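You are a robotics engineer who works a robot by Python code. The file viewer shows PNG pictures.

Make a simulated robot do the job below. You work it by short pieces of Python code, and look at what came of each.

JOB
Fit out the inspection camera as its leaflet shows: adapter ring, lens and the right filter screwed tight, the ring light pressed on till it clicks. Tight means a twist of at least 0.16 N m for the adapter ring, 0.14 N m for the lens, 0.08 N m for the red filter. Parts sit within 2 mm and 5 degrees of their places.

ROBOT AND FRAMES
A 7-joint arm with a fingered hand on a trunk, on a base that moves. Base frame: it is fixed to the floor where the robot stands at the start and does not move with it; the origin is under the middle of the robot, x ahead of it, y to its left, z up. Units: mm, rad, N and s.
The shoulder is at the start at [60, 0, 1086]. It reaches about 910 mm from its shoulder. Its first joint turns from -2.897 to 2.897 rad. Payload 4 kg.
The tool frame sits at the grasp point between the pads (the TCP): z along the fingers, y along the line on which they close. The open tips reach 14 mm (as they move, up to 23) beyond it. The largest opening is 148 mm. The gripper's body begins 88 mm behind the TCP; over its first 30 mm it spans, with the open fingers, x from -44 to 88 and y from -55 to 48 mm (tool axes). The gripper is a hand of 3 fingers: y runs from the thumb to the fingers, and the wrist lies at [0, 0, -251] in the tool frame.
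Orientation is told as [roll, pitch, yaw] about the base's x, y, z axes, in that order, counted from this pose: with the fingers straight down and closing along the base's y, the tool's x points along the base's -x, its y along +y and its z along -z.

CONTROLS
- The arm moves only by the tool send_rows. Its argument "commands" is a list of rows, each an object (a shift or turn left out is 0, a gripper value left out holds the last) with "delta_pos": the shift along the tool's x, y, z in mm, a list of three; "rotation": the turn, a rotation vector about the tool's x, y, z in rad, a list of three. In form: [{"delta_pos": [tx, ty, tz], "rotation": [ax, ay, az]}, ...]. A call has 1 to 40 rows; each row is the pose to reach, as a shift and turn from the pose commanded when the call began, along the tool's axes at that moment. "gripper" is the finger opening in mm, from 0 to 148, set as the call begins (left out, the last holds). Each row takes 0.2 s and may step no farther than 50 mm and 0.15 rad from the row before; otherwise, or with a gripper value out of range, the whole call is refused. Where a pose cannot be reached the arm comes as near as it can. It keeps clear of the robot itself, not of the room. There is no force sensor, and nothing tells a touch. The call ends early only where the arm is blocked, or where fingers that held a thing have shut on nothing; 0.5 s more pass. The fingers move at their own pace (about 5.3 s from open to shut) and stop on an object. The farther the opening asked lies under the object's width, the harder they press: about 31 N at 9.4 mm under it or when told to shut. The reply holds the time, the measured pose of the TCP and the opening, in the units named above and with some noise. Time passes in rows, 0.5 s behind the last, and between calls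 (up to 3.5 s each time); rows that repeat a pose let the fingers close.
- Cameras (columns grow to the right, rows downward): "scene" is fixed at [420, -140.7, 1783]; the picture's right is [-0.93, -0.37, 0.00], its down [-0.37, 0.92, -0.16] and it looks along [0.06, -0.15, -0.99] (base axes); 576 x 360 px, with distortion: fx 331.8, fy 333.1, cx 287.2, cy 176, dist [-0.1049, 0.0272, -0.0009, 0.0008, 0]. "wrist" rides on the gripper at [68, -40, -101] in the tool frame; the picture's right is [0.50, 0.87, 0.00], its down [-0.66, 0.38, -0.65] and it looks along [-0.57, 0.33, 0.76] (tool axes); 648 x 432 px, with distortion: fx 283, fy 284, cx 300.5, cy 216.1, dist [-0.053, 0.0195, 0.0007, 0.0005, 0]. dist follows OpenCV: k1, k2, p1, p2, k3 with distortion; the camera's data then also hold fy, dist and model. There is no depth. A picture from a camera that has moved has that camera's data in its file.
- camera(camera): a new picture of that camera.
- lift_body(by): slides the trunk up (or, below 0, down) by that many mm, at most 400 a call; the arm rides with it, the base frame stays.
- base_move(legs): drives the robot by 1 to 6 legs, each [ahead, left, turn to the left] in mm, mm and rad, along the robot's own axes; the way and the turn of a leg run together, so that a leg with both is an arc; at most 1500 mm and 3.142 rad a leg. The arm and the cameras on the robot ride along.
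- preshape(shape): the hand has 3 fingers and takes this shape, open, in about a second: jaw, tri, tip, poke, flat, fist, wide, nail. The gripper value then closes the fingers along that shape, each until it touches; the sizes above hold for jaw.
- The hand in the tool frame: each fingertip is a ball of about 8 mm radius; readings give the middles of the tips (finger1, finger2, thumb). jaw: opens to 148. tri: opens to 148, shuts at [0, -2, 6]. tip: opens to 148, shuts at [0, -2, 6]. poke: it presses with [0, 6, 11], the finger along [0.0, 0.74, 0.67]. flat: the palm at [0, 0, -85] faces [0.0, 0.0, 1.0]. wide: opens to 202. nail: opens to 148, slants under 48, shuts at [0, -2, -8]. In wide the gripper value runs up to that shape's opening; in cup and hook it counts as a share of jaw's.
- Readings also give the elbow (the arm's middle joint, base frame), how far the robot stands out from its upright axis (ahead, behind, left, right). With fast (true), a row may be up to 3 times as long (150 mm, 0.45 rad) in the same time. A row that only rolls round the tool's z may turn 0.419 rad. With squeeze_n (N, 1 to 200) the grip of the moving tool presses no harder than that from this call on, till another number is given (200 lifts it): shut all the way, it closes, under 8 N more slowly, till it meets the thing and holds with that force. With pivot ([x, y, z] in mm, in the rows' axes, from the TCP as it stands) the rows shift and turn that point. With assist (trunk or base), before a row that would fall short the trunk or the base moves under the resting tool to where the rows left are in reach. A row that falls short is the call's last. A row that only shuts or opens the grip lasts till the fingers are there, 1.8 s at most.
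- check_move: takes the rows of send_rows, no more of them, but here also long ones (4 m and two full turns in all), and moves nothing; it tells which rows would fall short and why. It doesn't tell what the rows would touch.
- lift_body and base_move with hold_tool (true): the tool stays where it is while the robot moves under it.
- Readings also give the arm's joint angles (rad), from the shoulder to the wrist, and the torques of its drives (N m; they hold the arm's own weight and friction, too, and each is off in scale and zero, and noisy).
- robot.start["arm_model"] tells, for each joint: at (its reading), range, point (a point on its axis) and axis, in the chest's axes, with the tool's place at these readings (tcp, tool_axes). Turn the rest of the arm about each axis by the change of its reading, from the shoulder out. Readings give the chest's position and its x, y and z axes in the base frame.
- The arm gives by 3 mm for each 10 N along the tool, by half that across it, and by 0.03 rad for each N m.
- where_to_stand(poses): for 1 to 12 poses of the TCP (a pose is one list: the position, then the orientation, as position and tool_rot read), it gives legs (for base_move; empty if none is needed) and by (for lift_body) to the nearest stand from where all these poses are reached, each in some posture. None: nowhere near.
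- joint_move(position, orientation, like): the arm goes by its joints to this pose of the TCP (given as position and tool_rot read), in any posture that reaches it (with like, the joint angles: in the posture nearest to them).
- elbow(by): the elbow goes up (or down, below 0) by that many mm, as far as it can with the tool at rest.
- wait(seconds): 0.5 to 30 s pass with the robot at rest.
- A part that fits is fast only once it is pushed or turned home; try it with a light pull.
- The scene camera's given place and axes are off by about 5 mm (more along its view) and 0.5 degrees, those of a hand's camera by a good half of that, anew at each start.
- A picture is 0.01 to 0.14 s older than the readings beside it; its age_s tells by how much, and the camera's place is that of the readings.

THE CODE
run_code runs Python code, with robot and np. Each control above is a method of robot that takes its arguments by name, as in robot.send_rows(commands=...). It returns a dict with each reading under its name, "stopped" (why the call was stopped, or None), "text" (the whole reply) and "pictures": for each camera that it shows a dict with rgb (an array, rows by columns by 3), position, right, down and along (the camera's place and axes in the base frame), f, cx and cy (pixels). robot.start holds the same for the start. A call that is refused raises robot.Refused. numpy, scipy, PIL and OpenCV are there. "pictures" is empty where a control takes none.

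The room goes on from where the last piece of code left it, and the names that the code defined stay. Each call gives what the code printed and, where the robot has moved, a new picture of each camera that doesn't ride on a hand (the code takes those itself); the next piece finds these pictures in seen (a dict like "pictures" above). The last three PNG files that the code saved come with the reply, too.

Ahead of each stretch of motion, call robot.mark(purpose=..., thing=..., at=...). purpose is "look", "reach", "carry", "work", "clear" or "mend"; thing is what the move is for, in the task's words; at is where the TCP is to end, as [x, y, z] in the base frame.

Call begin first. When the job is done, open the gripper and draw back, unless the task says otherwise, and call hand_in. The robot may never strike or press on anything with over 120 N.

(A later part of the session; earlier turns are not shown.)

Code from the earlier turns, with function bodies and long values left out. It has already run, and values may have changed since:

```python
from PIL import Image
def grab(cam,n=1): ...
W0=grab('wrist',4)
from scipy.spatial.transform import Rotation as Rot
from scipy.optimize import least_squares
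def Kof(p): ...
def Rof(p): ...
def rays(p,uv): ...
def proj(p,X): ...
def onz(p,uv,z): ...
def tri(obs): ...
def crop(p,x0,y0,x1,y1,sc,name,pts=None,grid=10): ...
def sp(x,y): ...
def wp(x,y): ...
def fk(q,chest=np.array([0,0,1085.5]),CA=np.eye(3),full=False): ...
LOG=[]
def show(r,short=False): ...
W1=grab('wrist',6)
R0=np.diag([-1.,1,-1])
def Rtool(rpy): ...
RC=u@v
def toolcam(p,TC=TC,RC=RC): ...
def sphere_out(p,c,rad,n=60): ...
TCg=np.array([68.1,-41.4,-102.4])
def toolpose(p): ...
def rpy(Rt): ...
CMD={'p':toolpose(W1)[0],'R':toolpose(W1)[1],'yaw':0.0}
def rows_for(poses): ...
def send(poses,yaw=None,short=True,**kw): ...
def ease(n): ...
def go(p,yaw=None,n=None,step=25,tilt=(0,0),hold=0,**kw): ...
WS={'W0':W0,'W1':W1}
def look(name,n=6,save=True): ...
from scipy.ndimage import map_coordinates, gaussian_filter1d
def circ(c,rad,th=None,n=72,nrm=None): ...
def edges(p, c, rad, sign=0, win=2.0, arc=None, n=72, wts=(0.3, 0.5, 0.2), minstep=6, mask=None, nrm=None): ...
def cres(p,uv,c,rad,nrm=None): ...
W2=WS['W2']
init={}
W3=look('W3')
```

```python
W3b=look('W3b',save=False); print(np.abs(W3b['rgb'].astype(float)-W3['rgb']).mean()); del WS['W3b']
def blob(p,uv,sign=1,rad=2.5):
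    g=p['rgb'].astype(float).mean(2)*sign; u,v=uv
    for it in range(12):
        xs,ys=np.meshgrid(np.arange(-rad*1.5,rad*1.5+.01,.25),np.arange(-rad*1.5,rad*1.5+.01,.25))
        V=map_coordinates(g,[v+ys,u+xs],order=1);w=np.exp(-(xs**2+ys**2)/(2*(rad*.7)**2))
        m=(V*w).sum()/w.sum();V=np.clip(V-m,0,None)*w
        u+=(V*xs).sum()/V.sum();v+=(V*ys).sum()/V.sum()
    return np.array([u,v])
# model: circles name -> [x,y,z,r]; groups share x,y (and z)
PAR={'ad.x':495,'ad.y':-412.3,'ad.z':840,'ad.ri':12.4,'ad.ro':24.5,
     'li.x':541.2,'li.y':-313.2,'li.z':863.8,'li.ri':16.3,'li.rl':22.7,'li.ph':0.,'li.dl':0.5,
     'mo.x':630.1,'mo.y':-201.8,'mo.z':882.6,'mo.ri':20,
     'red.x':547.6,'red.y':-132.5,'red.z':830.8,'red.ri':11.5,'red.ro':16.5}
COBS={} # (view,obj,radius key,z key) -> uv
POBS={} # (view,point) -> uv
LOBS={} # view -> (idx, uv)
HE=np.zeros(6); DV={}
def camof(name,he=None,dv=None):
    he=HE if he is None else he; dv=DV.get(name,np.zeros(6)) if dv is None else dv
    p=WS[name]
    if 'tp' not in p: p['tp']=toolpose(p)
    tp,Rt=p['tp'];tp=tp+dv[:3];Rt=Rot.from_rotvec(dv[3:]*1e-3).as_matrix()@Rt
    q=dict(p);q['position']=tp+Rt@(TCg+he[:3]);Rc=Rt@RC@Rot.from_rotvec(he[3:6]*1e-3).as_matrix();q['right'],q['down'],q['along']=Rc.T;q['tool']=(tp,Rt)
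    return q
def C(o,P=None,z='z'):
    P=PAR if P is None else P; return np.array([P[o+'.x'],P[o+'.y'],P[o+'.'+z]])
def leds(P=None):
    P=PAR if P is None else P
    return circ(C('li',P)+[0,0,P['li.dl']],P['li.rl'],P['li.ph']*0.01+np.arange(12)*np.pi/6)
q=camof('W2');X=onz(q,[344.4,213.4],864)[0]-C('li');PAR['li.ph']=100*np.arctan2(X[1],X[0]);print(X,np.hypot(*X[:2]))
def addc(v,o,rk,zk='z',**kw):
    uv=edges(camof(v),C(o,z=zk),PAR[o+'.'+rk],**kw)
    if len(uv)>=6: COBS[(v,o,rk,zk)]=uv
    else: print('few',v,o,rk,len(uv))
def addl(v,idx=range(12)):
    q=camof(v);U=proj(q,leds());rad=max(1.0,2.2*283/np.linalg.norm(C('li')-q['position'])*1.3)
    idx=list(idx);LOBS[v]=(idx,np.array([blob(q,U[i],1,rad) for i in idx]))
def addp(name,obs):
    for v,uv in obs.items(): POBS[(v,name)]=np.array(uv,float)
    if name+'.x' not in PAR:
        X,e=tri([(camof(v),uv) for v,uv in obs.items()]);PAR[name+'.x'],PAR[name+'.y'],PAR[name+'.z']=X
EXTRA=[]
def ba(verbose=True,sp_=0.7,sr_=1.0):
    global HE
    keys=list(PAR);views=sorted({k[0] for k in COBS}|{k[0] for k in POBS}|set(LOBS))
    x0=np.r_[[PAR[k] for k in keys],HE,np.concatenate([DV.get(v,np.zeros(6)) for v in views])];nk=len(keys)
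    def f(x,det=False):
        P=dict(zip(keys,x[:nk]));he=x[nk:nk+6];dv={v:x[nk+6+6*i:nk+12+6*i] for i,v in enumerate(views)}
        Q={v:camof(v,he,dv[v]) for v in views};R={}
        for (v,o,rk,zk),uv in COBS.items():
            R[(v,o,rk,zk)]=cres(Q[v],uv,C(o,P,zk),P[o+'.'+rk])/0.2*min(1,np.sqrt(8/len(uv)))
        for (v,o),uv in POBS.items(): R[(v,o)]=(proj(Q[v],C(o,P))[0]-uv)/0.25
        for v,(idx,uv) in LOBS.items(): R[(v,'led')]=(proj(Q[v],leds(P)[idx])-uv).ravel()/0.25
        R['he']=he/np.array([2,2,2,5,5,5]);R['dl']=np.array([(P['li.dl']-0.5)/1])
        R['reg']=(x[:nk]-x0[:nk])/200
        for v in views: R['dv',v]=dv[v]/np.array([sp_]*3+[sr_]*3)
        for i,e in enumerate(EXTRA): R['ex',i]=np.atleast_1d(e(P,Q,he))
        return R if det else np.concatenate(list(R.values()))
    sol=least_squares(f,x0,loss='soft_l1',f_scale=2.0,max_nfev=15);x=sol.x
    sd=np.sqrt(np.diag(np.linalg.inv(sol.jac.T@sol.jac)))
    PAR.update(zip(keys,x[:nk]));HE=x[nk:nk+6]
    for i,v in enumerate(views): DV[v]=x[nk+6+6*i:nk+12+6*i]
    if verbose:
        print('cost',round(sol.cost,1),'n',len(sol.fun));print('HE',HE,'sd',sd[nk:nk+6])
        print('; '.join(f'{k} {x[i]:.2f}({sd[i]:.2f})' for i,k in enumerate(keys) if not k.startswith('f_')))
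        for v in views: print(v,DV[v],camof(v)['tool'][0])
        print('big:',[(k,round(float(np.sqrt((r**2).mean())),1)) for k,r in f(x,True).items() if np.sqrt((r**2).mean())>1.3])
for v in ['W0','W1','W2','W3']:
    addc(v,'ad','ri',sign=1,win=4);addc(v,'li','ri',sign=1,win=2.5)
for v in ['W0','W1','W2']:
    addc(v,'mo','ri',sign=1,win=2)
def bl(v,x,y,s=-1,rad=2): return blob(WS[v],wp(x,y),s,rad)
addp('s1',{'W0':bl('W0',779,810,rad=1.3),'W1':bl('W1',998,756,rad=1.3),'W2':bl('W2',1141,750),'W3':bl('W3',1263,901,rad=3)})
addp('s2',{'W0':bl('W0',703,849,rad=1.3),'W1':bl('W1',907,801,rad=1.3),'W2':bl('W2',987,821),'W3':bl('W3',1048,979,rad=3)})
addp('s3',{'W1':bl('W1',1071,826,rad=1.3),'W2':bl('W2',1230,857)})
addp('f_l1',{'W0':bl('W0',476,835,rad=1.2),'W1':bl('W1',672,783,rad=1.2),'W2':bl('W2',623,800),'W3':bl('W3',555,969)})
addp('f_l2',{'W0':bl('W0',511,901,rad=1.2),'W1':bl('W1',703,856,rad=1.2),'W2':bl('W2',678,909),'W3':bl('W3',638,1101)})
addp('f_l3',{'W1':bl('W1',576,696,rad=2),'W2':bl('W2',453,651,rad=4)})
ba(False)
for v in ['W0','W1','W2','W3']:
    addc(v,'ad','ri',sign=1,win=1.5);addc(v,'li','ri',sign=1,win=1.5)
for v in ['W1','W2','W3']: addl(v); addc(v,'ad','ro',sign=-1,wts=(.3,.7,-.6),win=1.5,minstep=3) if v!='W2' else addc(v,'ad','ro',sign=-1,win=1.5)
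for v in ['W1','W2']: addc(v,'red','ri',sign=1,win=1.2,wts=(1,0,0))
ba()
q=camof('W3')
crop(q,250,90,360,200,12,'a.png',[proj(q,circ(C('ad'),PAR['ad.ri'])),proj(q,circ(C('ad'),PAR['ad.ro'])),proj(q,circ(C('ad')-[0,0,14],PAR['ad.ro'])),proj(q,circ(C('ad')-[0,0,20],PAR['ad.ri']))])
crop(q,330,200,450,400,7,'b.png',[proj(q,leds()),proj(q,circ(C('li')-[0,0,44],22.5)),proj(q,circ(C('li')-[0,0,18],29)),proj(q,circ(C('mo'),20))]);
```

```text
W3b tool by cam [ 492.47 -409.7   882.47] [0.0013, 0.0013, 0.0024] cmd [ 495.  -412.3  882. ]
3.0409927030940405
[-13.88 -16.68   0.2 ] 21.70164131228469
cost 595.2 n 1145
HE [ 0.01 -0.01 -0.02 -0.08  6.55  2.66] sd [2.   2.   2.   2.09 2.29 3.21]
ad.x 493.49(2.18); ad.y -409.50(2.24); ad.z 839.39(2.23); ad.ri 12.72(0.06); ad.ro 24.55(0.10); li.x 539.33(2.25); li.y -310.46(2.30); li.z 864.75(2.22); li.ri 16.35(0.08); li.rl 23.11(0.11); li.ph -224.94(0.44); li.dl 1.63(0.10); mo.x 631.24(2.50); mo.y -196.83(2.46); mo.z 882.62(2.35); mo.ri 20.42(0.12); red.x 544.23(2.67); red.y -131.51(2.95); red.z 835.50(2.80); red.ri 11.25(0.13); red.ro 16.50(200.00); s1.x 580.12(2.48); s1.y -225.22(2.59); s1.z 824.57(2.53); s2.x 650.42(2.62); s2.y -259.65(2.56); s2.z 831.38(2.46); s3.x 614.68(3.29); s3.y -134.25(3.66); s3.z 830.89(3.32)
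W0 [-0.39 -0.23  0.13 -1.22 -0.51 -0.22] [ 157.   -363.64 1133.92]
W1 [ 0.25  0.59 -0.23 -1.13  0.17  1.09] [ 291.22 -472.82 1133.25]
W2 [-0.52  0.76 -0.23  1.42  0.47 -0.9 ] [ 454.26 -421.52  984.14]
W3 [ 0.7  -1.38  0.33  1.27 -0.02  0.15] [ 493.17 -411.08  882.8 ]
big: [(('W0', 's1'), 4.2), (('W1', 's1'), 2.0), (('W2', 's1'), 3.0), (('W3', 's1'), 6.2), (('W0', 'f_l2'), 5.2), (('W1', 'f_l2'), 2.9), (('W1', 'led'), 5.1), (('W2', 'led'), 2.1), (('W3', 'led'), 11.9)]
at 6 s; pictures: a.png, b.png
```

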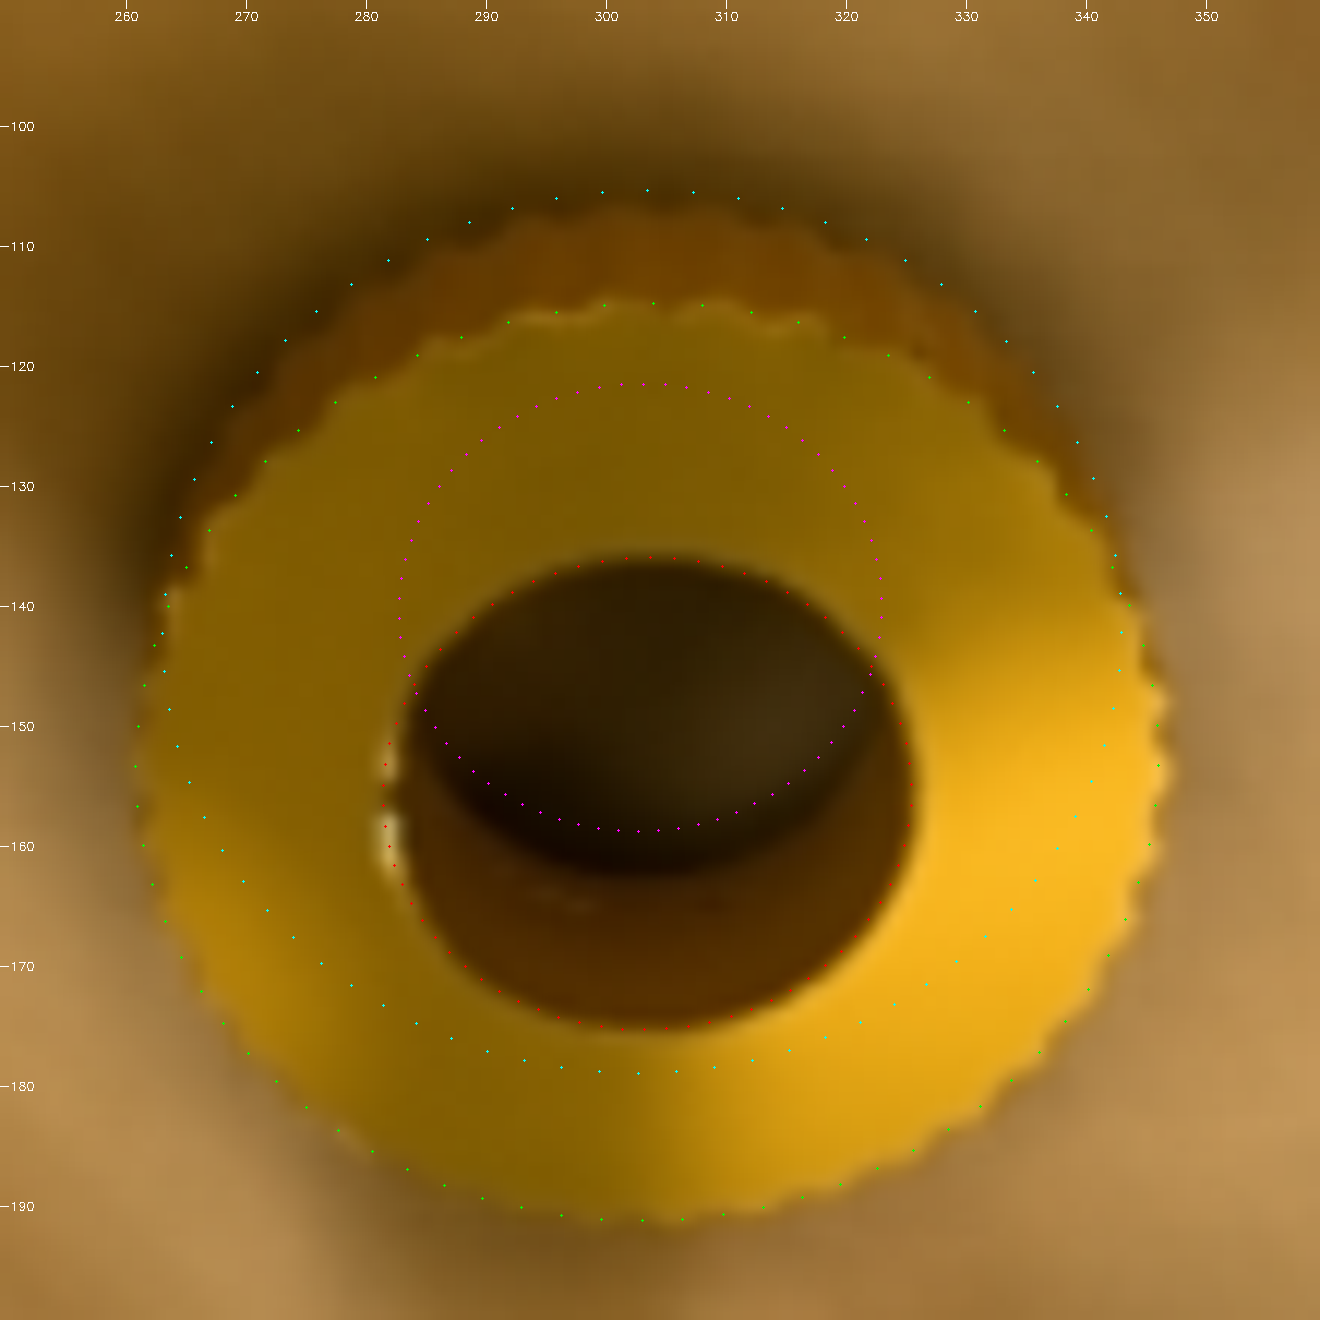

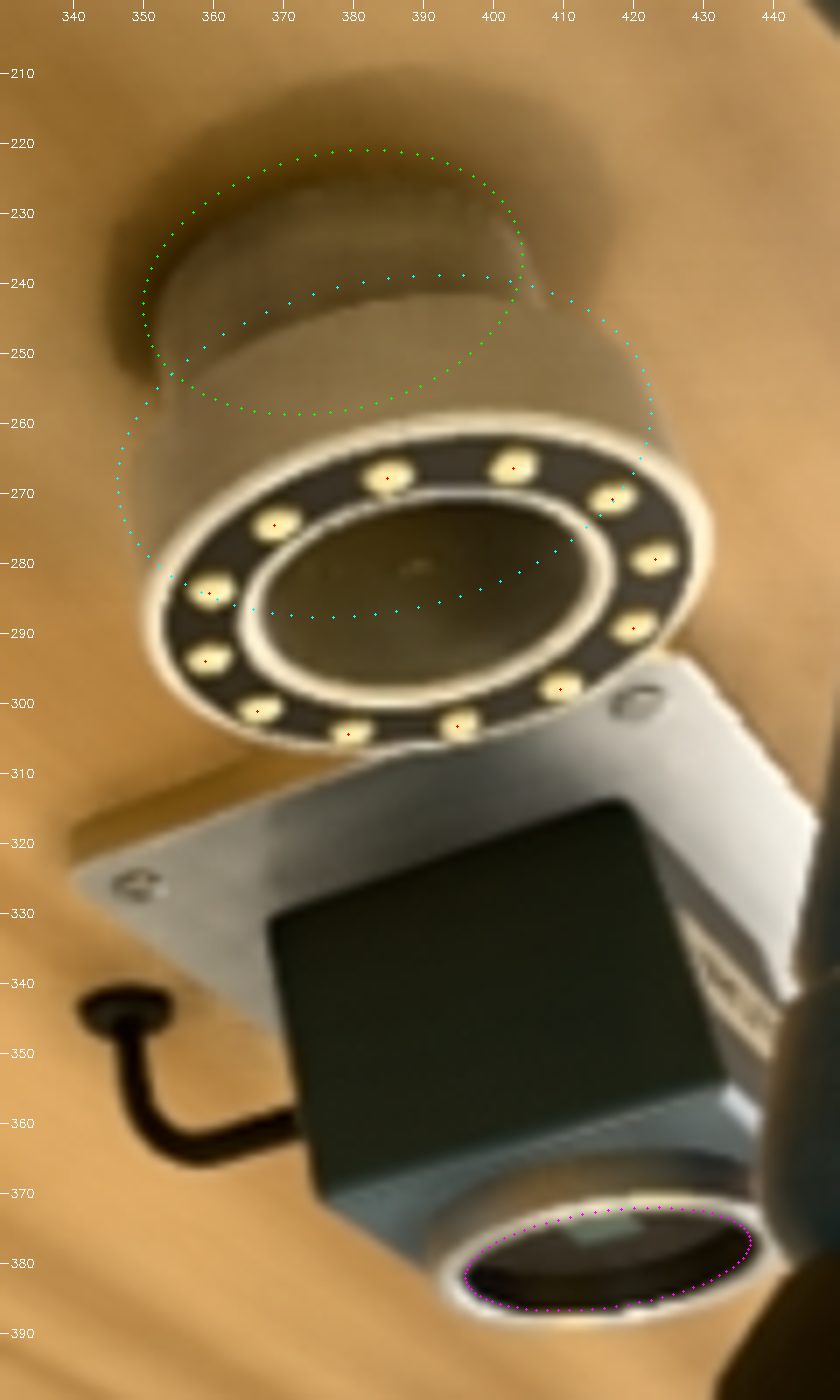

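```python
def addl(v,idx=range(12)):
    q=camof(v);g=q['rgb'].astype(float)[...,:2].mean(2);out=[];idx=list(idx)
    xs,ys=np.meshgrid(np.arange(-3.2,3.21,.2),np.arange(-3.2,3.21,.2));m=xs**2+ys**2<3.2**2;D=np.c_[xs[m],ys[m],0*xs[m]]
    for i in idx:
        c=leds()[i].copy()
        for it in range(3):
            U=proj(q,c+D);V=map_coordinates(g,[U[:,1],U[:,0]],order=1);V=np.clip(V-(V.max()+V.min())/2,0,None);c+=(V[:,None]*D).sum(0)/V.sum()
        out.append(proj(q,c)[0])
    LOBS[v]=(idx,np.array(out))
del LOBS['W1']
for v in ['W2','W3']: addl(v)
for k in [k for k in POBS if k[1] in('s1',) or k==('W0','f_l2')]: del POBS[k]
for a in 'xyz': del PAR['s1.'+a]
ba()
def tcam(p,he=None):
    he=HE if he is None else he
    return toolcam(p,TCg+he[:3],RC@Rot.from_rotvec(he[3:6]*1e-3).as_matrix())
def tips(op): return [np.array([np.cos(a)*(op/2+8),np.sin(a)*(op/2+8),5.8]) for a in np.radians([30,150,270])]
he=np.r_[2.9*RC[:,0],0,0,0]
ims=[]
for v,op in [('W2',94),('W3',74)]:
    q=tcam(WS[v],he);row=[]
    for c in tips(op):
        u=proj(q,c)[0].astype(int);row.append(crop(q,u[0]-40,u[1]-35,u[0]+40,u[1]+35,8,None,[sphere_out(q,c,8),sphere_out(q,c,9)]))
    ims.append(np.hstack(row[::-1]))
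Image.fromarray(np.vstack(ims)).save('a.png')
```

```text
cost 98.4 n 1108
HE [-0.   -0.   -0.02  2.35  5.32 -0.71] sd [2.   2.   2.   1.95 2.26 3.01]
ad.x 493.52(2.18); ad.y -410.17(2.24); ad.z 838.66(2.22); ad.ri 12.73(0.06); ad.ro 24.58(0.10); li.x 538.62(2.24); li.y -311.28(2.30); li.z 864.27(2.20); li.ri 16.31(0.07); li.rl 22.90(0.09); li.ph -224.48(0.40); li.dl 1.57(0.08); mo.x 630.30(2.48); mo.y -197.31(2.46); mo.z 881.70(2.32); mo.ri 20.37(0.12); red.x 543.41(2.65); red.y -131.97(2.95); red.z 834.07(2.78); red.ri 11.25(0.13); red.ro 16.50(200.00); s2.x 650.65(2.59); s2.y -259.71(2.55); s2.z 829.75(2.42); s3.x 613.81(3.27); s3.y -134.71(3.66); s3.z 829.54(3.30)
W0 [-0.16 -0.28 -0.1  -0.42 -0.23 -0.27] [ 157.23 -363.69 1133.68]
W1 [ 0.02  0.81  0.12 -1.13 -0.29  1.3 ] [ 290.99 -472.6  1133.6 ]
W2 [-0.56  0.72 -0.12  1.47  0.5  -0.3 ] [ 454.22 -421.56  984.25]
W3 [ 0.75 -1.65  0.11  0.27  0.17 -0.39] [ 493.22 -411.35  882.57]
big: [(('W1', 'f_l2'), 3.2)]
at 6 s; pictures: a.png
```

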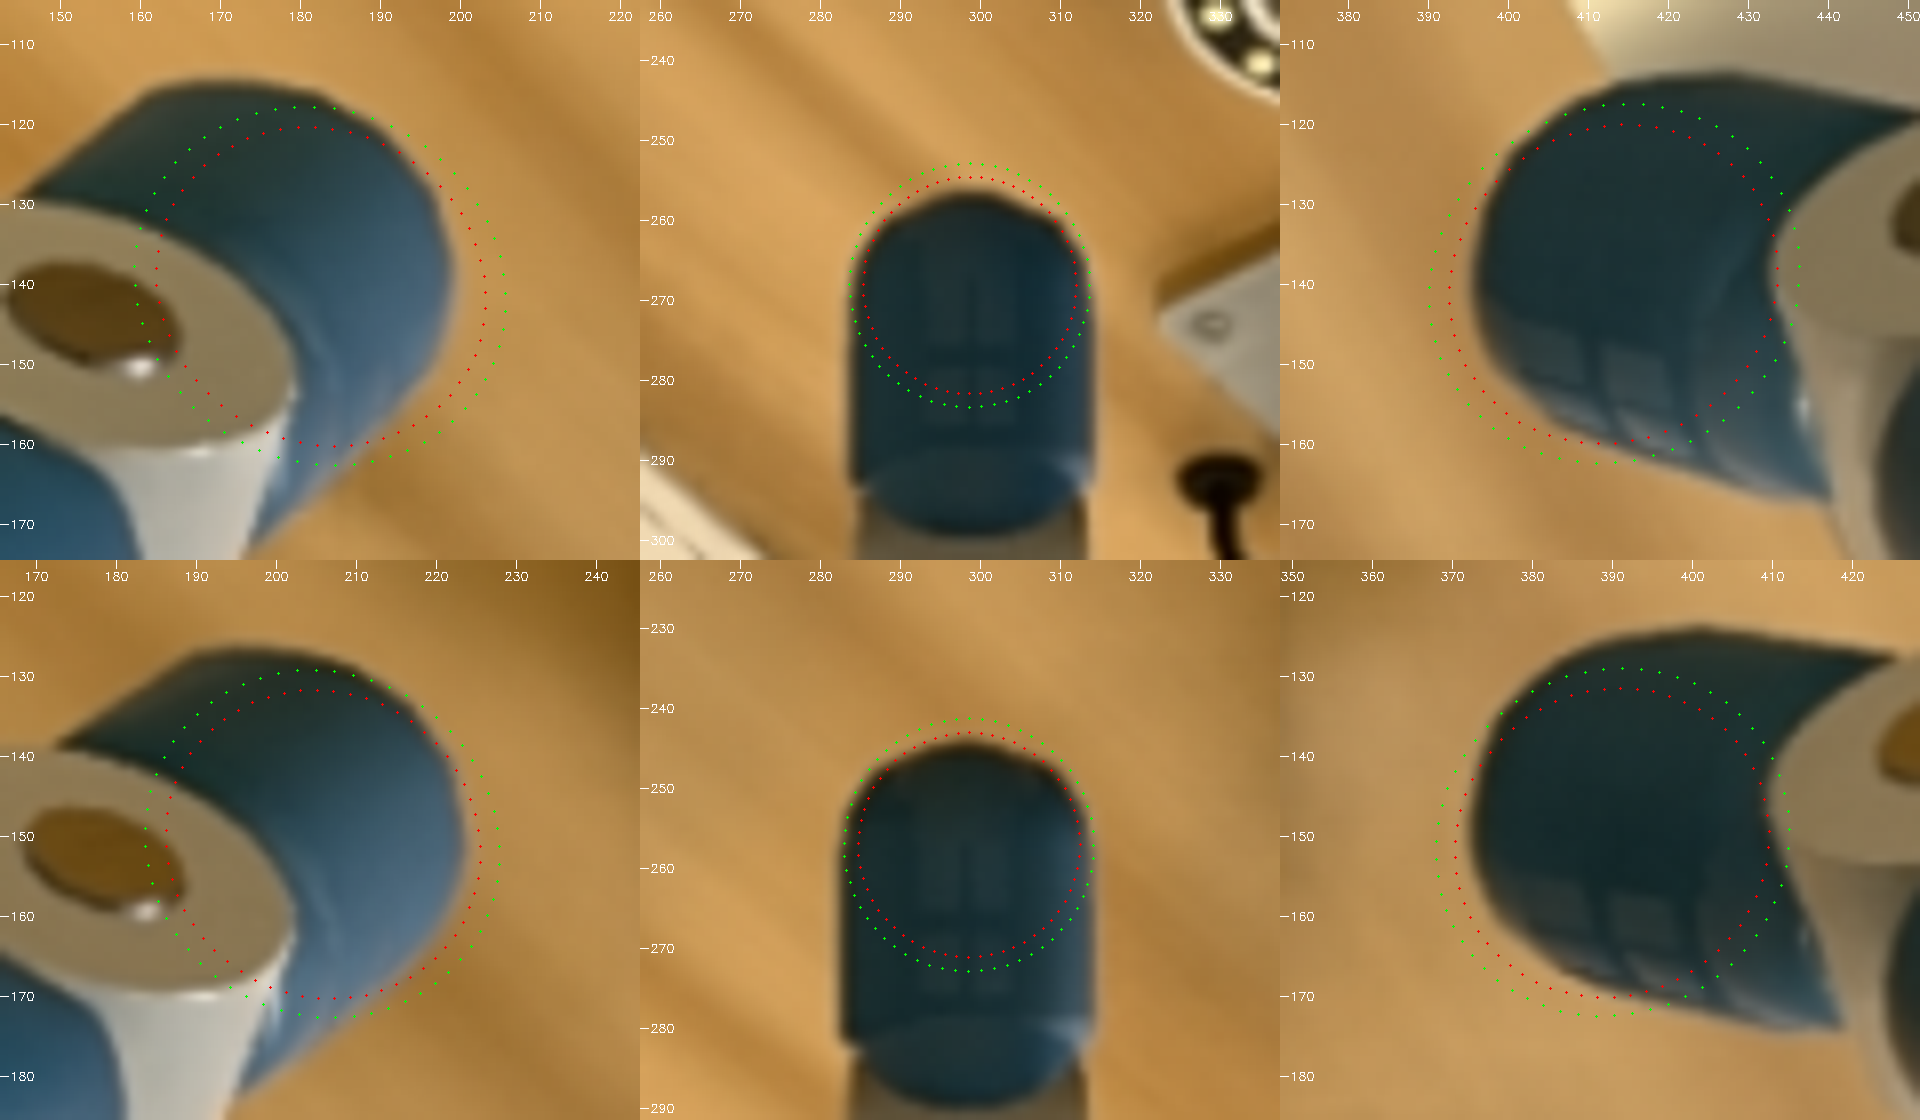

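```python
del POBS[('W1','f_l2')]
def tipedges(v,c,a0,a1,he):
    q=tcam(WS[v],he);u0=proj(q,c)[0];R=np.linalg.norm(sphere_out(q,c,9)-u0,axis=1).mean();out=[]
    g=q['rgb'].astype(float);g=g[...,0]
    for a in np.radians(np.linspace(a0,a1,25)):
        d=np.array([np.cos(a),np.sin(a)]);ss=np.arange(R-7,R+7,.1);Q=u0+ss[:,None]*d
        G=gaussian_filter1d(map_coordinates(g,[Q[:,1],Q[:,0]],order=3),4,order=1);out.append(Q[np.argmax(G)])
    return np.array(out)
TE=[]
for v,op in [('W2',94),('W3',74)]:
    for i,(a0,a1) in enumerate([(110,255),(185,355),(-85,35)]):
        TE.append((v,op,i,tipedges(v,tips(op+4)[i],a0,a1,he)))
def ft(x):
    h=np.r_[x[:3],HE[3:]];R=[]
    for v,op,i,uv in TE:
        q=tcam(WS[v],h);c=tips(op+2*x[4 if v=='W2' else 5])[i];d=rays(q,uv)
        R.append(np.linalg.norm(np.cross(c-q['position'],d),axis=1)-x[3])
    return np.concatenate(R)
sol=least_squares(ft,[0,0,0,9,2,2]);print(sol.x,np.sqrt((sol.fun**2).mean()),np.sqrt(np.diag(np.linalg.inv(sol.jac.T@sol.jac)))*.3)
print(sol.fun.reshape(6,-1)[:,::3])
```

```text
[-68.1  41.4 108.2   0.  -55.  -45. ] 2.701426506034195e-07 [1.22 0.69 1.86 0.3  1.06 0.88]
[[ 0. -0.  0.  0.  0.  0.  0.  0.  0.]
 [-0. -0. -0. -0. -0. -0.  0.  0.  0.]
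 [-0. -0. -0. -0. -0. -0. -0. -0.  0.]
 [-0. -0. -0. -0.  0.  0.  0.  0.  0.]
 [-0.  0.  0. -0. -0. -0.  0.  0.  0.]
 [-0. -0. -0. -0.  0.  0.  0.  0.  0.]]
at 6 s; pictures: none, as the robot has not moved
```

```python
def ft(x):
    h=np.r_[x[:3],HE[3:]];R=[]
    for v,op,i,uv in TE:
        q=tcam(WS[v],h);c=tips(op+2*x[4 if v=='W2' else 5])[i];d=rays(q,uv)
        R.append((np.linalg.norm(np.cross(c-q['position'],d),axis=1)-x[3])*130/np.linalg.norm(c-q['position']))
    return np.r_[np.concatenate(R),(x[5]-dr)*20]
for dr in [0,1,2,3]:
    sol=least_squares(ft,[0,0,0,9,2,2]);print(sol.x,np.sqrt((sol.fun**2).mean()))
print(sol.fun[:-1].reshape(6,-1)[:,::3])
```

```text
[-2.37  4.1   4.98  8.72  0.05  0.  ] 0.2762627642130869
[-0.91  3.27  2.69  8.91  1.28  1.  ] 0.2762627642131152
[0.55 2.44 0.39 9.11 2.5  2.  ] 0.27626276421317386
[ 2.01  1.61 -1.9   9.3   3.73  3.  ] 0.27626276421324497
[[ 0.26 -0.04  0.27  0.2   0.08  0.13  0.3   0.1  -0.  ]
 [-0.39 -0.21 -0.22 -0.43 -0.21 -0.16  0.24  0.4   0.29]
 [-0.43 -0.51 -0.29 -0.3  -0.13 -0.17 -0.1  -0.06  0.23]
 [-0.48 -0.62 -0.24 -0.13 -0.    0.12  0.58  0.58  0.65]
 [-0.08  0.1   0.06 -0.19 -0.13 -0.2   0.33  0.28  0.11]
 [-0.28 -0.13 -0.13  0.01  0.19  0.02  0.28  0.24  0.22]]
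at 6 s; pictures: none, as the robot has not moved
```

```python
HE0=np.array([0,2.75,1.3]); vdir=np.array([1.46,-.83,-2.29]);vdir/=np.linalg.norm(vdir)
def he_prior(P,Q,he):
    d=he[:3]-HE0; a=d@vdir
    return np.r_[a/1.2,(d-a*vdir)/0.5]
EXTRA[:]=[he_prior]
ba(False);print(HE,C('ad'),camof('W3')['tool'][0])
CMD['p']=camof('W3')['tool'][0].copy()
r=go(C('ad')+[0,0,1.8],0,n=5,gripper=62,short=False)
W4=look('W4')
addc('W4','ad','ri',sign=1,win=6);ba(False)
addc('W4','ad','ri',sign=1,win=2);addc('W4','ad','ro',sign=-1,wts=(.3,.7,-.6),win=2,minstep=3);addl('W4');addc('W4','li','ri',sign=1,win=1.5);ba()
```

```text
[ 0.19  2.5   0.93  2.3   5.18 -0.55] [ 493.37 -407.68  837.66] [ 493.24 -411.37  882.56]
time: 7.6
position: [494.5, -408.0, 840.6]
tool_rot: [0.0, -0.001, 0.001]
opening: 60.8
shape: jaw
fingertips: [[33.2, 19.9, 5.9], [-33.7, 18.8, 5.4], [0.4, -38.7, 6.9]]
joint angles: [-1.576, -0.923, -2.107, 1.974, -1.047, 0.913, -1.529]
joint torques: [0.91, 12.79, 7.96, -4.82, 0.08, -0.18, -0.04]
elbow: [224.8, -390.9, 1270.1]
joints allow a turn about the tool's z of: [4.887, -1.571]
trunk travel left (down, up): [-521.0, 69.0]
robot x, y, heading: [129.4, -111.5, 0.003]
stands out: [430.0, 343.0, 345.0, 375.0]
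chest position: [130.1, -110.4, 1085.5]
chest axes: [[1.0, 0.0018, 0.0], [-0.0018, 1.0, 0.0001], [0.0, -0.0001, 1.0]] 
stopped: None
W4 tool by cam [ 494.05 -408.62  839.69] [-0.0016, 0.0006, 0.0021] cmd [ 493.37 -407.68  839.46]
cost 259.0 n 1356
HE [0.19 2.5  0.93 1.2  5.31 0.7 ] sd [0.69 0.57 0.9  1.46 1.79 2.6 ]
ad.x 493.65(0.94); ad.y -407.51(0.88); ad.z 837.59(1.18); ad.ri 12.74(0.05); ad.ro 24.61(0.09); li.x 539.23(1.04); li.y -308.39(0.99); li.z 862.93(1.15); li.ri 16.42(0.06); li.rl 22.87(0.07); li.ph -224.68(0.35); li.dl 1.60(0.05); mo.x 631.11(1.43); mo.y -194.45(1.28); mo.z 880.73(1.32); mo.ri 20.42(0.12); red.x 544.34(1.72); red.y -128.57(2.07); red.z 832.81(2.01); red.ri 11.28(0.12); red.ro 16.50(200.00); s2.x 651.66(1.60); s2.y -256.80(1.39); s2.z 828.42(1.47); s3.x 614.99(2.57); s3.y -131.29(2.99); s3.z 828.22(2.68)
W0 [-0.36 -0.22 -0.12 -0.48 -0.12 -0.1 ] [ 157.03 -363.63 1133.67]
W1 [-0.    0.61 -0.07 -0.95 -0.03  1.49] [ 290.97 -472.8  1133.41]
W2 [-0.52  0.68 -0.18  1.06  0.29 -0.79] [ 454.26 -421.61  984.19]
W3 [ 1.02 -1.61 -0.2   0.03  0.39 -0.95] [ 493.49 -411.31  882.26]
W4 [ 0.02  0.11  0.62  0.49 -0.4   0.62] [ 494.07 -408.51  840.31]
big: [(('W4', 'led'), 8.2)]
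at 8 s; pictures: scene, w.png
```

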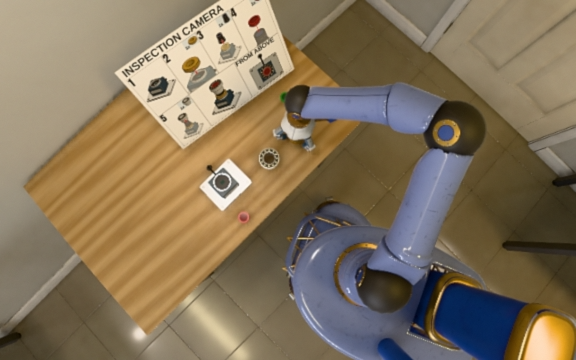

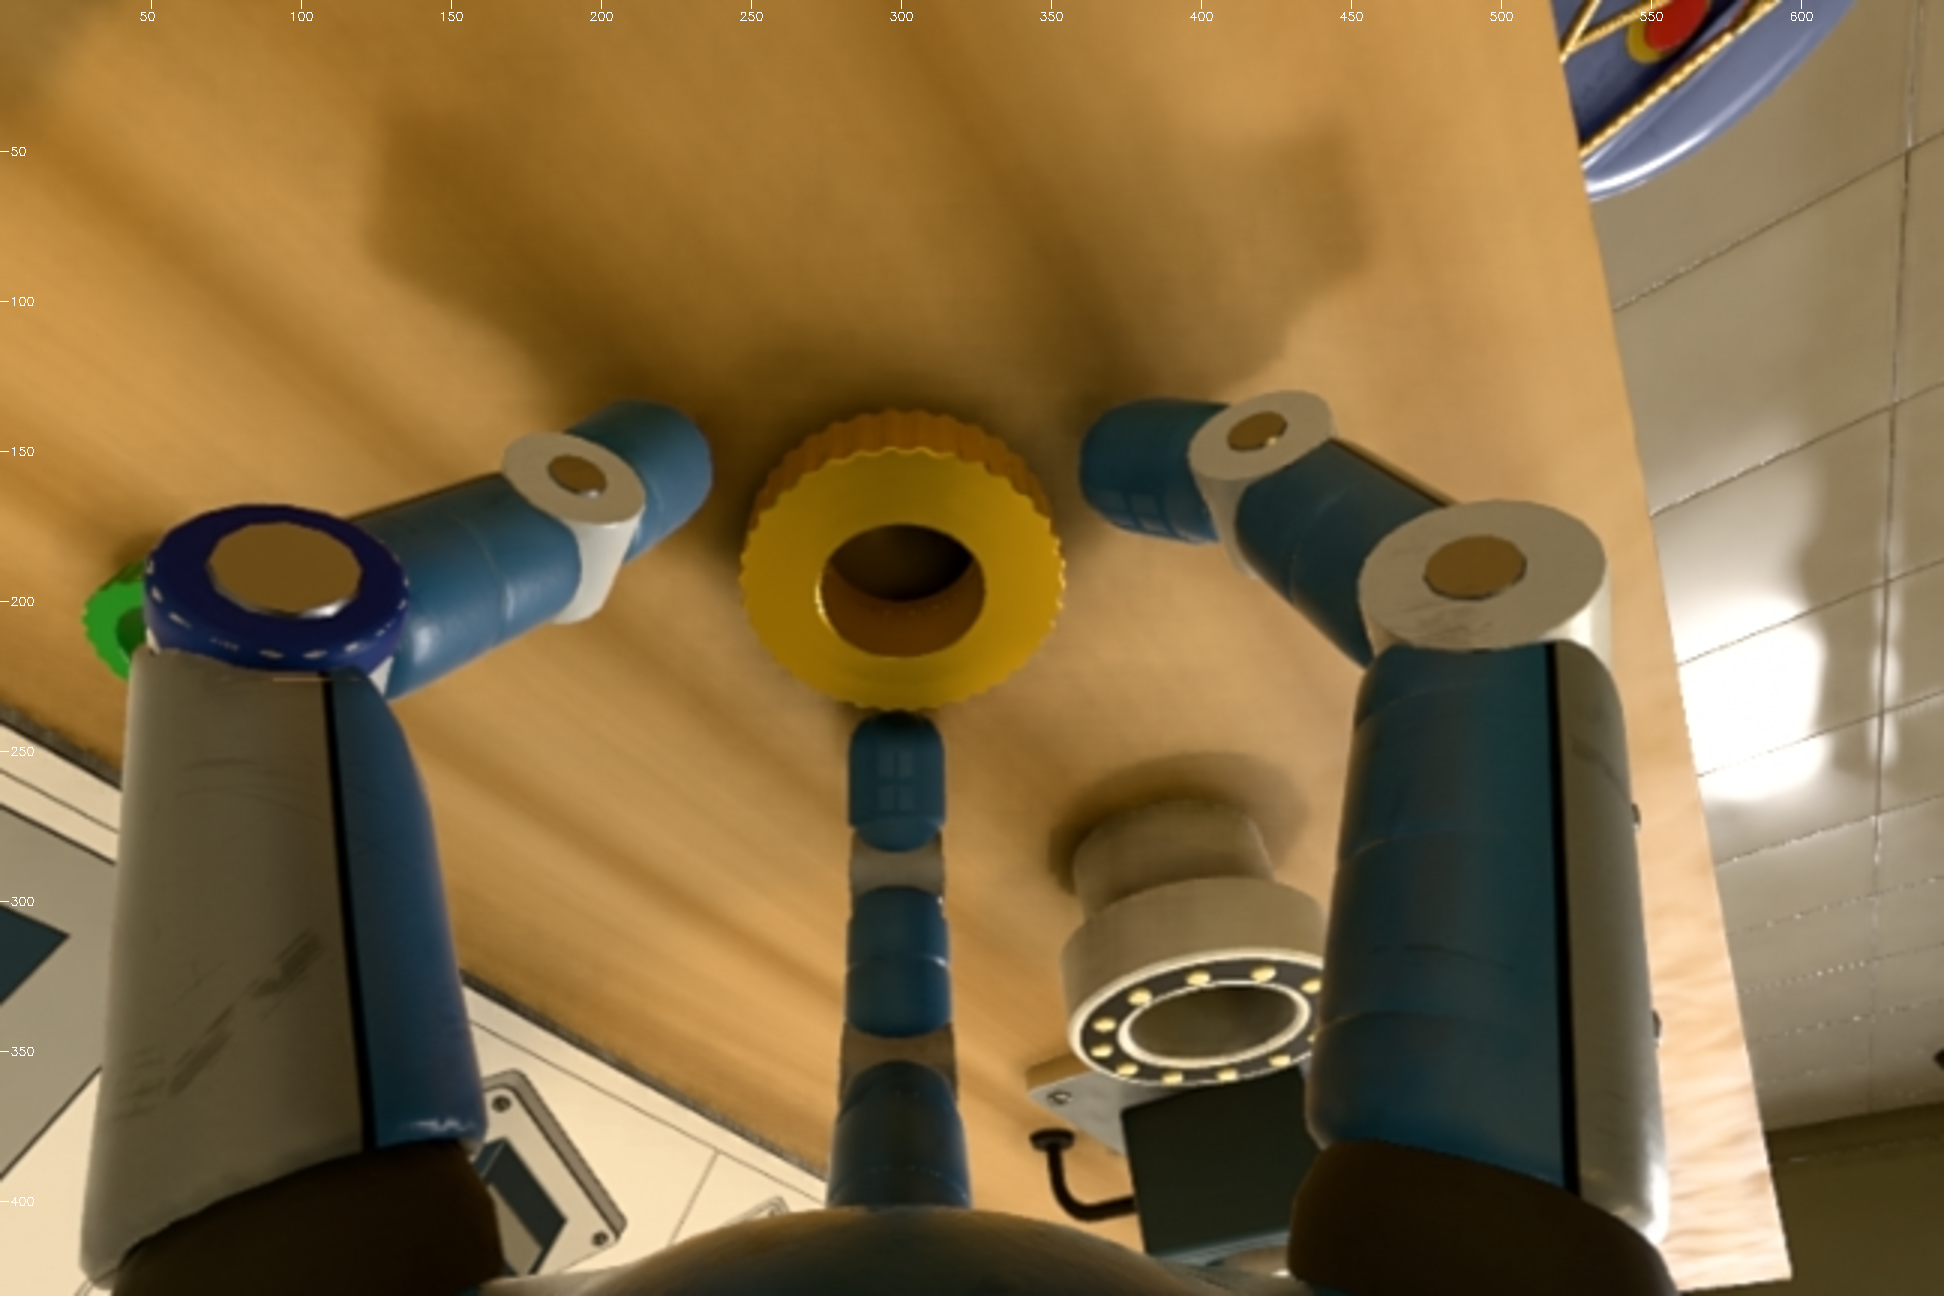

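```python
U=proj(camof('W4'),leds());addl('W4',[i for i in range(12) if U[i,0]<431])
r=go(CMD['p']+[-0.4,0.9,-0.8],0,n=1,hold=4,gripper=0,squeeze_n=15,short=False)
W5=look('W5')
def held(v,c0,circles,free_tilt=True,it=(5,2,1.5),draw=None):
    q=tcam(WS[v]);x=np.r_[c0,0,0].astype(float)
    for w in it:
        E=[(edges(q,x[:3]+Rot.from_rotvec([x[3],x[4],0]).apply([0,0,dz]),rad,win=w,nrm=x[3:],**kw),rad,dz) for rad,dz,kw in circles]
        def f(x): return np.r_[np.concatenate([cres(q,uv,x[:3]+Rot.from_rotvec([x[3],x[4],0]).apply([0,0,dz]),rad,x[3:]) for uv,rad,dz in E if len(uv)]),x[3:]*(1 if free_tilt else 1e4)]
        sol=least_squares(f,x,loss='soft_l1',f_scale=.4);x=sol.x
    print(v,'in tool',x[:3],'tilt deg',np.degrees(x[3:]),'rms',np.sqrt((sol.fun**2).mean()).round(2),[len(e[0]) for e in E])
    if draw:
        u=proj(q,x[:3])[0].astype(int);crop(q,max(u[0]-80,0),max(u[1]-75,0),u[0]+80,min(u[1]+65,432),8,draw,[e[0] for e in E]+[proj(q,circ(x[:3]+Rot.from_rotvec([x[3],x[4],0]).apply([0,0,dz]),rad,nrm=x[3:])) for rad,dz,kw in circles])
    return x
ADC=[(12.74,0,dict(sign=1)),(24.6,0,dict(sign=-1,wts=(.3,.7,-.6),minstep=3,n=144))]
held('W4',[0,0,2],ADC);held('W5',[0,0,2],ADC);
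```

```text
time: 8.9
position: [493.2, -408.0, 839.0]
tool_rot: [0.0, -0.001, 0.001]
opening: 43.7
shape: jaw
fingertips: [[26.2, 15.1, 6.1], [-25.5, 15.0, 5.8], [0.2, -28.8, 6.5]]
joint angles: [-1.578, -0.923, -2.108, 1.977, -1.051, 0.909, -1.525]
joint torques: [0.69, 12.64, 8.12, -5.12, 0.11, -0.11, 0.0]
elbow: [224.8, -390.9, 1270.1]
joints allow a turn about the tool's z of: [4.712, -1.571]
trunk travel left (down, up): [-521.0, 69.0]
robot x, y, heading: [129.4, -111.5, 0.003]
stands out: [425.0, 343.0, 345.0, 371.0]
chest position: [130.2, -110.4, 1085.5]
chest axes: [[1.0, 0.0018, 0.0], [-0.0018, 1.0, 0.0001], [0.0, -0.0001, 1.0]] 
stopped: None
W5 tool by cam [ 492.84 -407.7   839.54] [-0.0017, -0.0001, 0.004] cmd [ 492.97 -406.78  838.66]
W4 in tool [0.38 1.02 2.79] tilt deg [-0.31 -0.1 ] rms 0.49 [72, 144]
W5 in tool [0.85 0.54 1.16] tilt deg [-0.21 -0.43] rms 0.48 [72, 125]
at 9 s; pictures: scene, w.png
```

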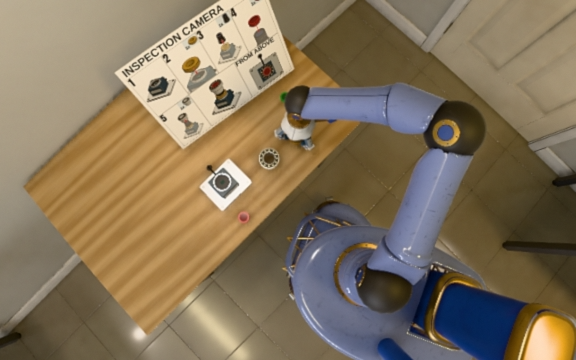

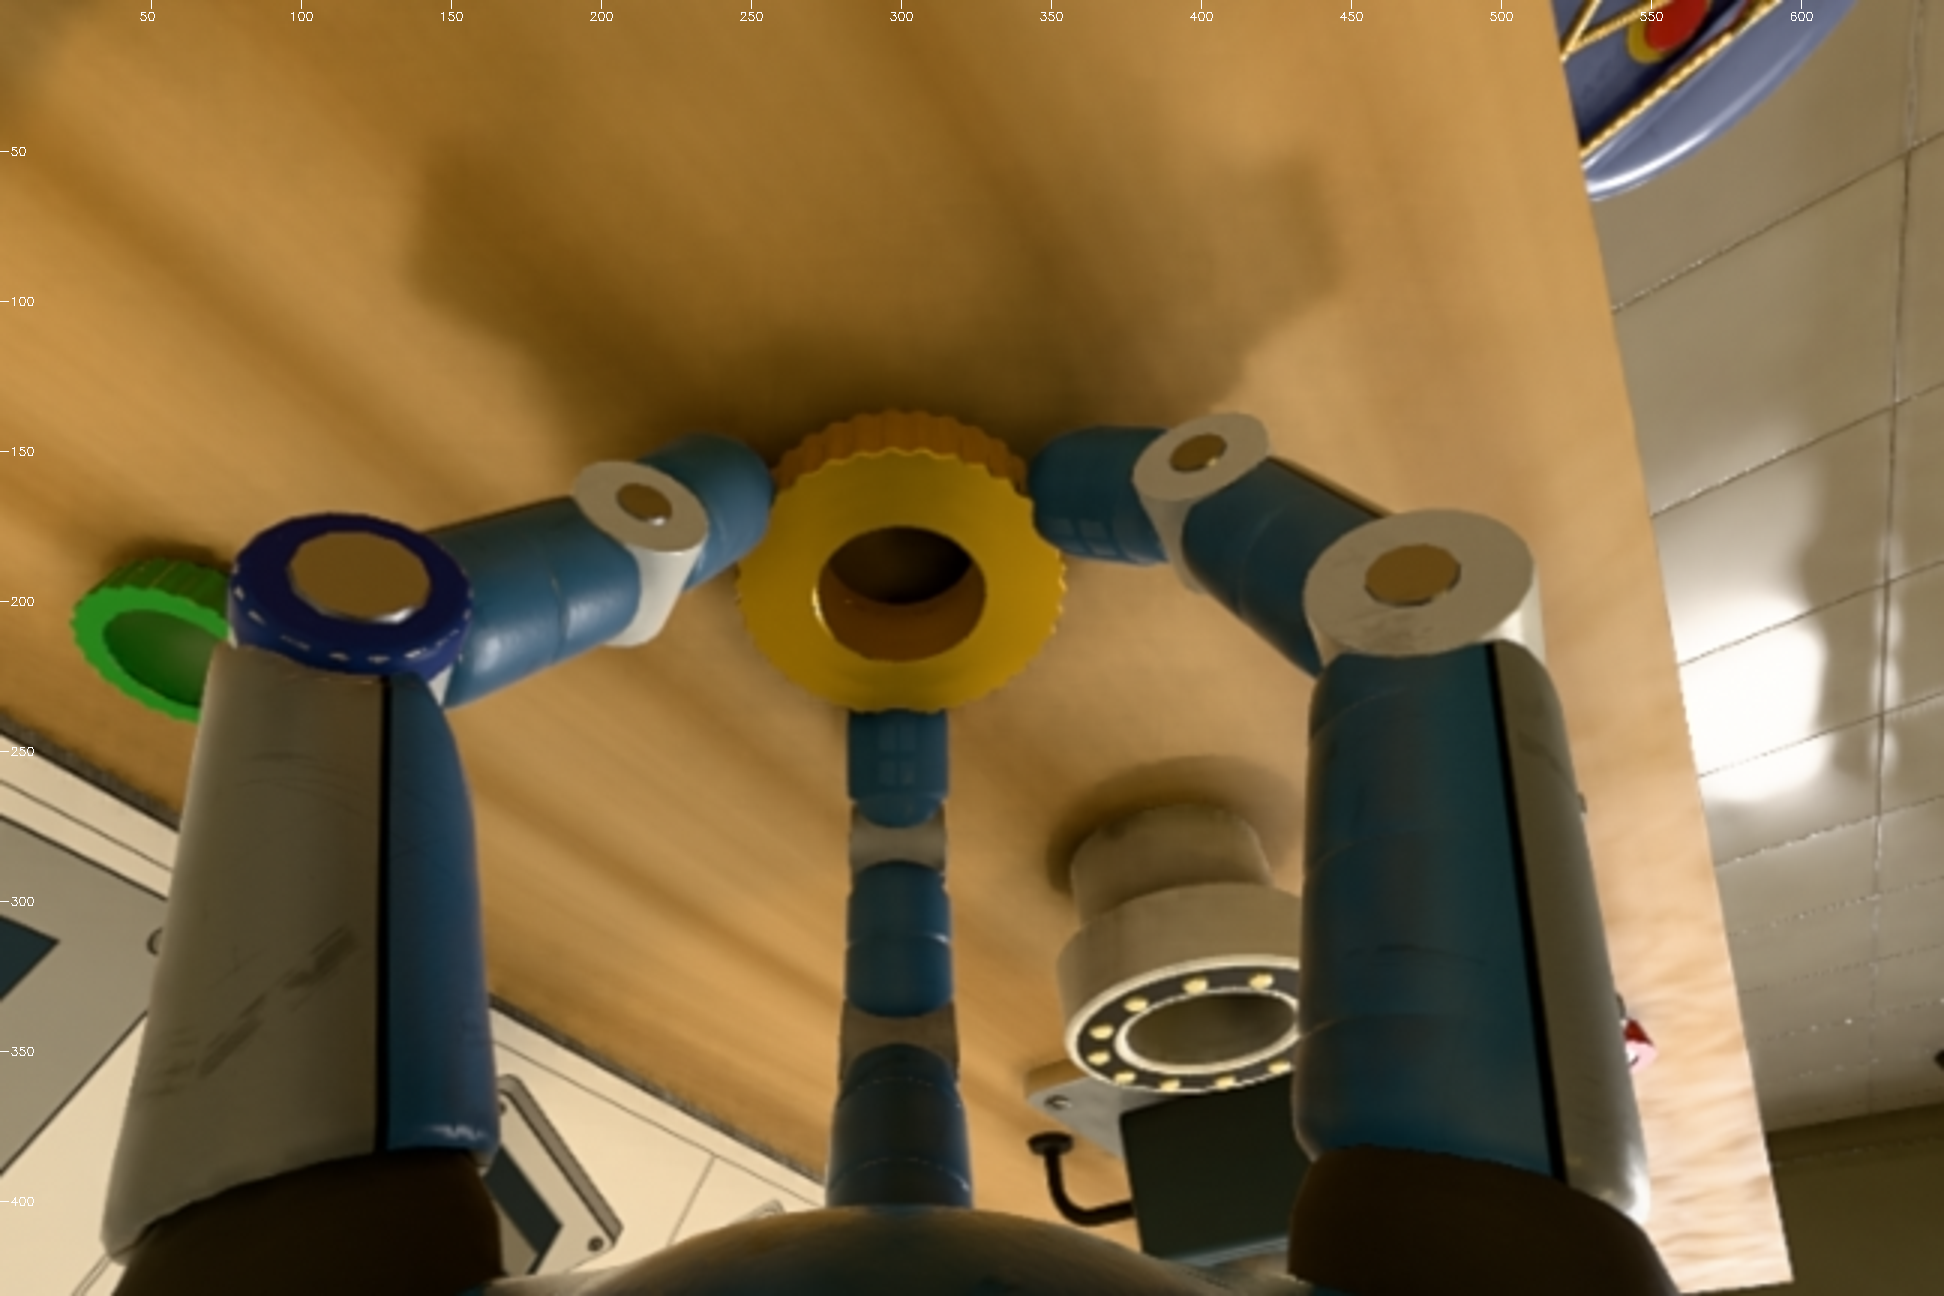

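```python
from scipy.special import comb
def curve(ctrl,yaw=None,n=None,step=22,ystart=0.0,yend=1.0,hold=0,dry=False,**kw):
    P=np.array([CMD['p']]+[np.array(c,float) for c in ctrl]);k=len(P)-1;t=np.linspace(0,1,400)
    B=sum(comb(k,i)*((1-t)**(k-i)*t**i)[:,None]*P[i] for i in range(k+1))
    sl=np.r_[0,np.cumsum(np.linalg.norm(np.diff(B,axis=0),axis=1))];y0=CMD['yaw'];yaw=y0 if yaw is None else yaw
    if n is None: n=int(np.ceil(max(sl[-1]/step,abs(yaw-y0)/0.108/(yend-ystart),2)))
    poses=[(np.array([np.interp(e*sl[-1],sl,B[:,j]) for j in range(3)]),Rtool([0,0,y0+(yaw-y0)*np.clip((e-ystart)/(yend-ystart),0,1)])) for e in ease(n)]
    poses+=[poses[-1]]*hold
    if dry:
        print(np.array([p for p,_ in poses]).round(0).tolist());print(robot.check_move(commands=rows_for(poses))['text']);return
    return send(poses,yaw,**kw)
def camat(p,yaw):
    Rt=Rtool([0,0,yaw]);q=dict(W1);q['position']=np.array(p)+Rt@(TCg+HE[:3]);q['right'],q['down'],q['along']=(Rt@RC@Rot.from_rotvec(HE[3:]*1e-3).as_matrix()).T;return q
for p,y in [([612,-225,968],1.4),([620,-211,965],1.5),([631,-194,940],1.6)]:
    U=proj(camat(p,y),circ(C('mo'),24));print(p,U.min(0),U.max(0),proj(camat(p,y),[C('red'),C('li')]))
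robot.mark(purpose='carry',thing='adapter ring',at=[631,-194,897])
r=curve([[493,-407,925],[520,-365,985],[618,-214,968]],1.5,ystart=0.06,short=False)
W6=look('W6');held('W6',[0,0,2],ADC);
```

```text
[612, -225, 968] [227.1  120.92] [292.24 179.71] [[326.55 207.9 ]
 [451.87  32.43]]
[620, -211, 965] [239.55 104.76] [307.86 168.5 ] [[328.86 204.79]
 [481.83  35.35]]
[631, -194, 940] [259.13 101.56] [337.63 174.56] [[338.96 215.95]
 [541.33  49.42]]
time: 12.4
position: [617.0, -213.7, 971.0]
tool_rot: [-0.005, -0.004, 1.498]
opening: 44.0
shape: jaw
fingertips: [[25.2, 16.0, 4.7], [-27.2, 14.6, 6.0], [0.2, -28.8, 6.5]]
joint angles: [-1.946, -0.951, -1.679, 1.841, -0.986, 1.321, -2.529]
joint torques: [0.77, 11.98, 9.96, -5.34, 0.11, -0.25, 0.04]
elbow: [328.9, -352.2, 1281.1]
joints allow a turn about the tool's z of: [5.934, -0.524]
trunk travel left (down, up): [-521.0, 69.0]
robot x, y, heading: [129.4, -111.5, 0.003]
stands out: [556.0, 343.0, 345.0, 327.0]
chest position: [131.3, -109.6, 1086.4]
chest axes: [[1.0, 0.0018, 0.0], [-0.0018, 1.0, 0.0001], [0.0, -0.0001, 1.0]] 
stopped: None
W6 tool by cam [ 616.06 -215.03  969.09] [-0.0058, -0.0033, 1.4997] cmd [ 618. -214.  968.]
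W6 in tool [-0.51  0.58  2.18] tilt deg [-0.14 -0.55] rms 0.56 [50, 119]
at 12 s; pictures: scene, w.png
```

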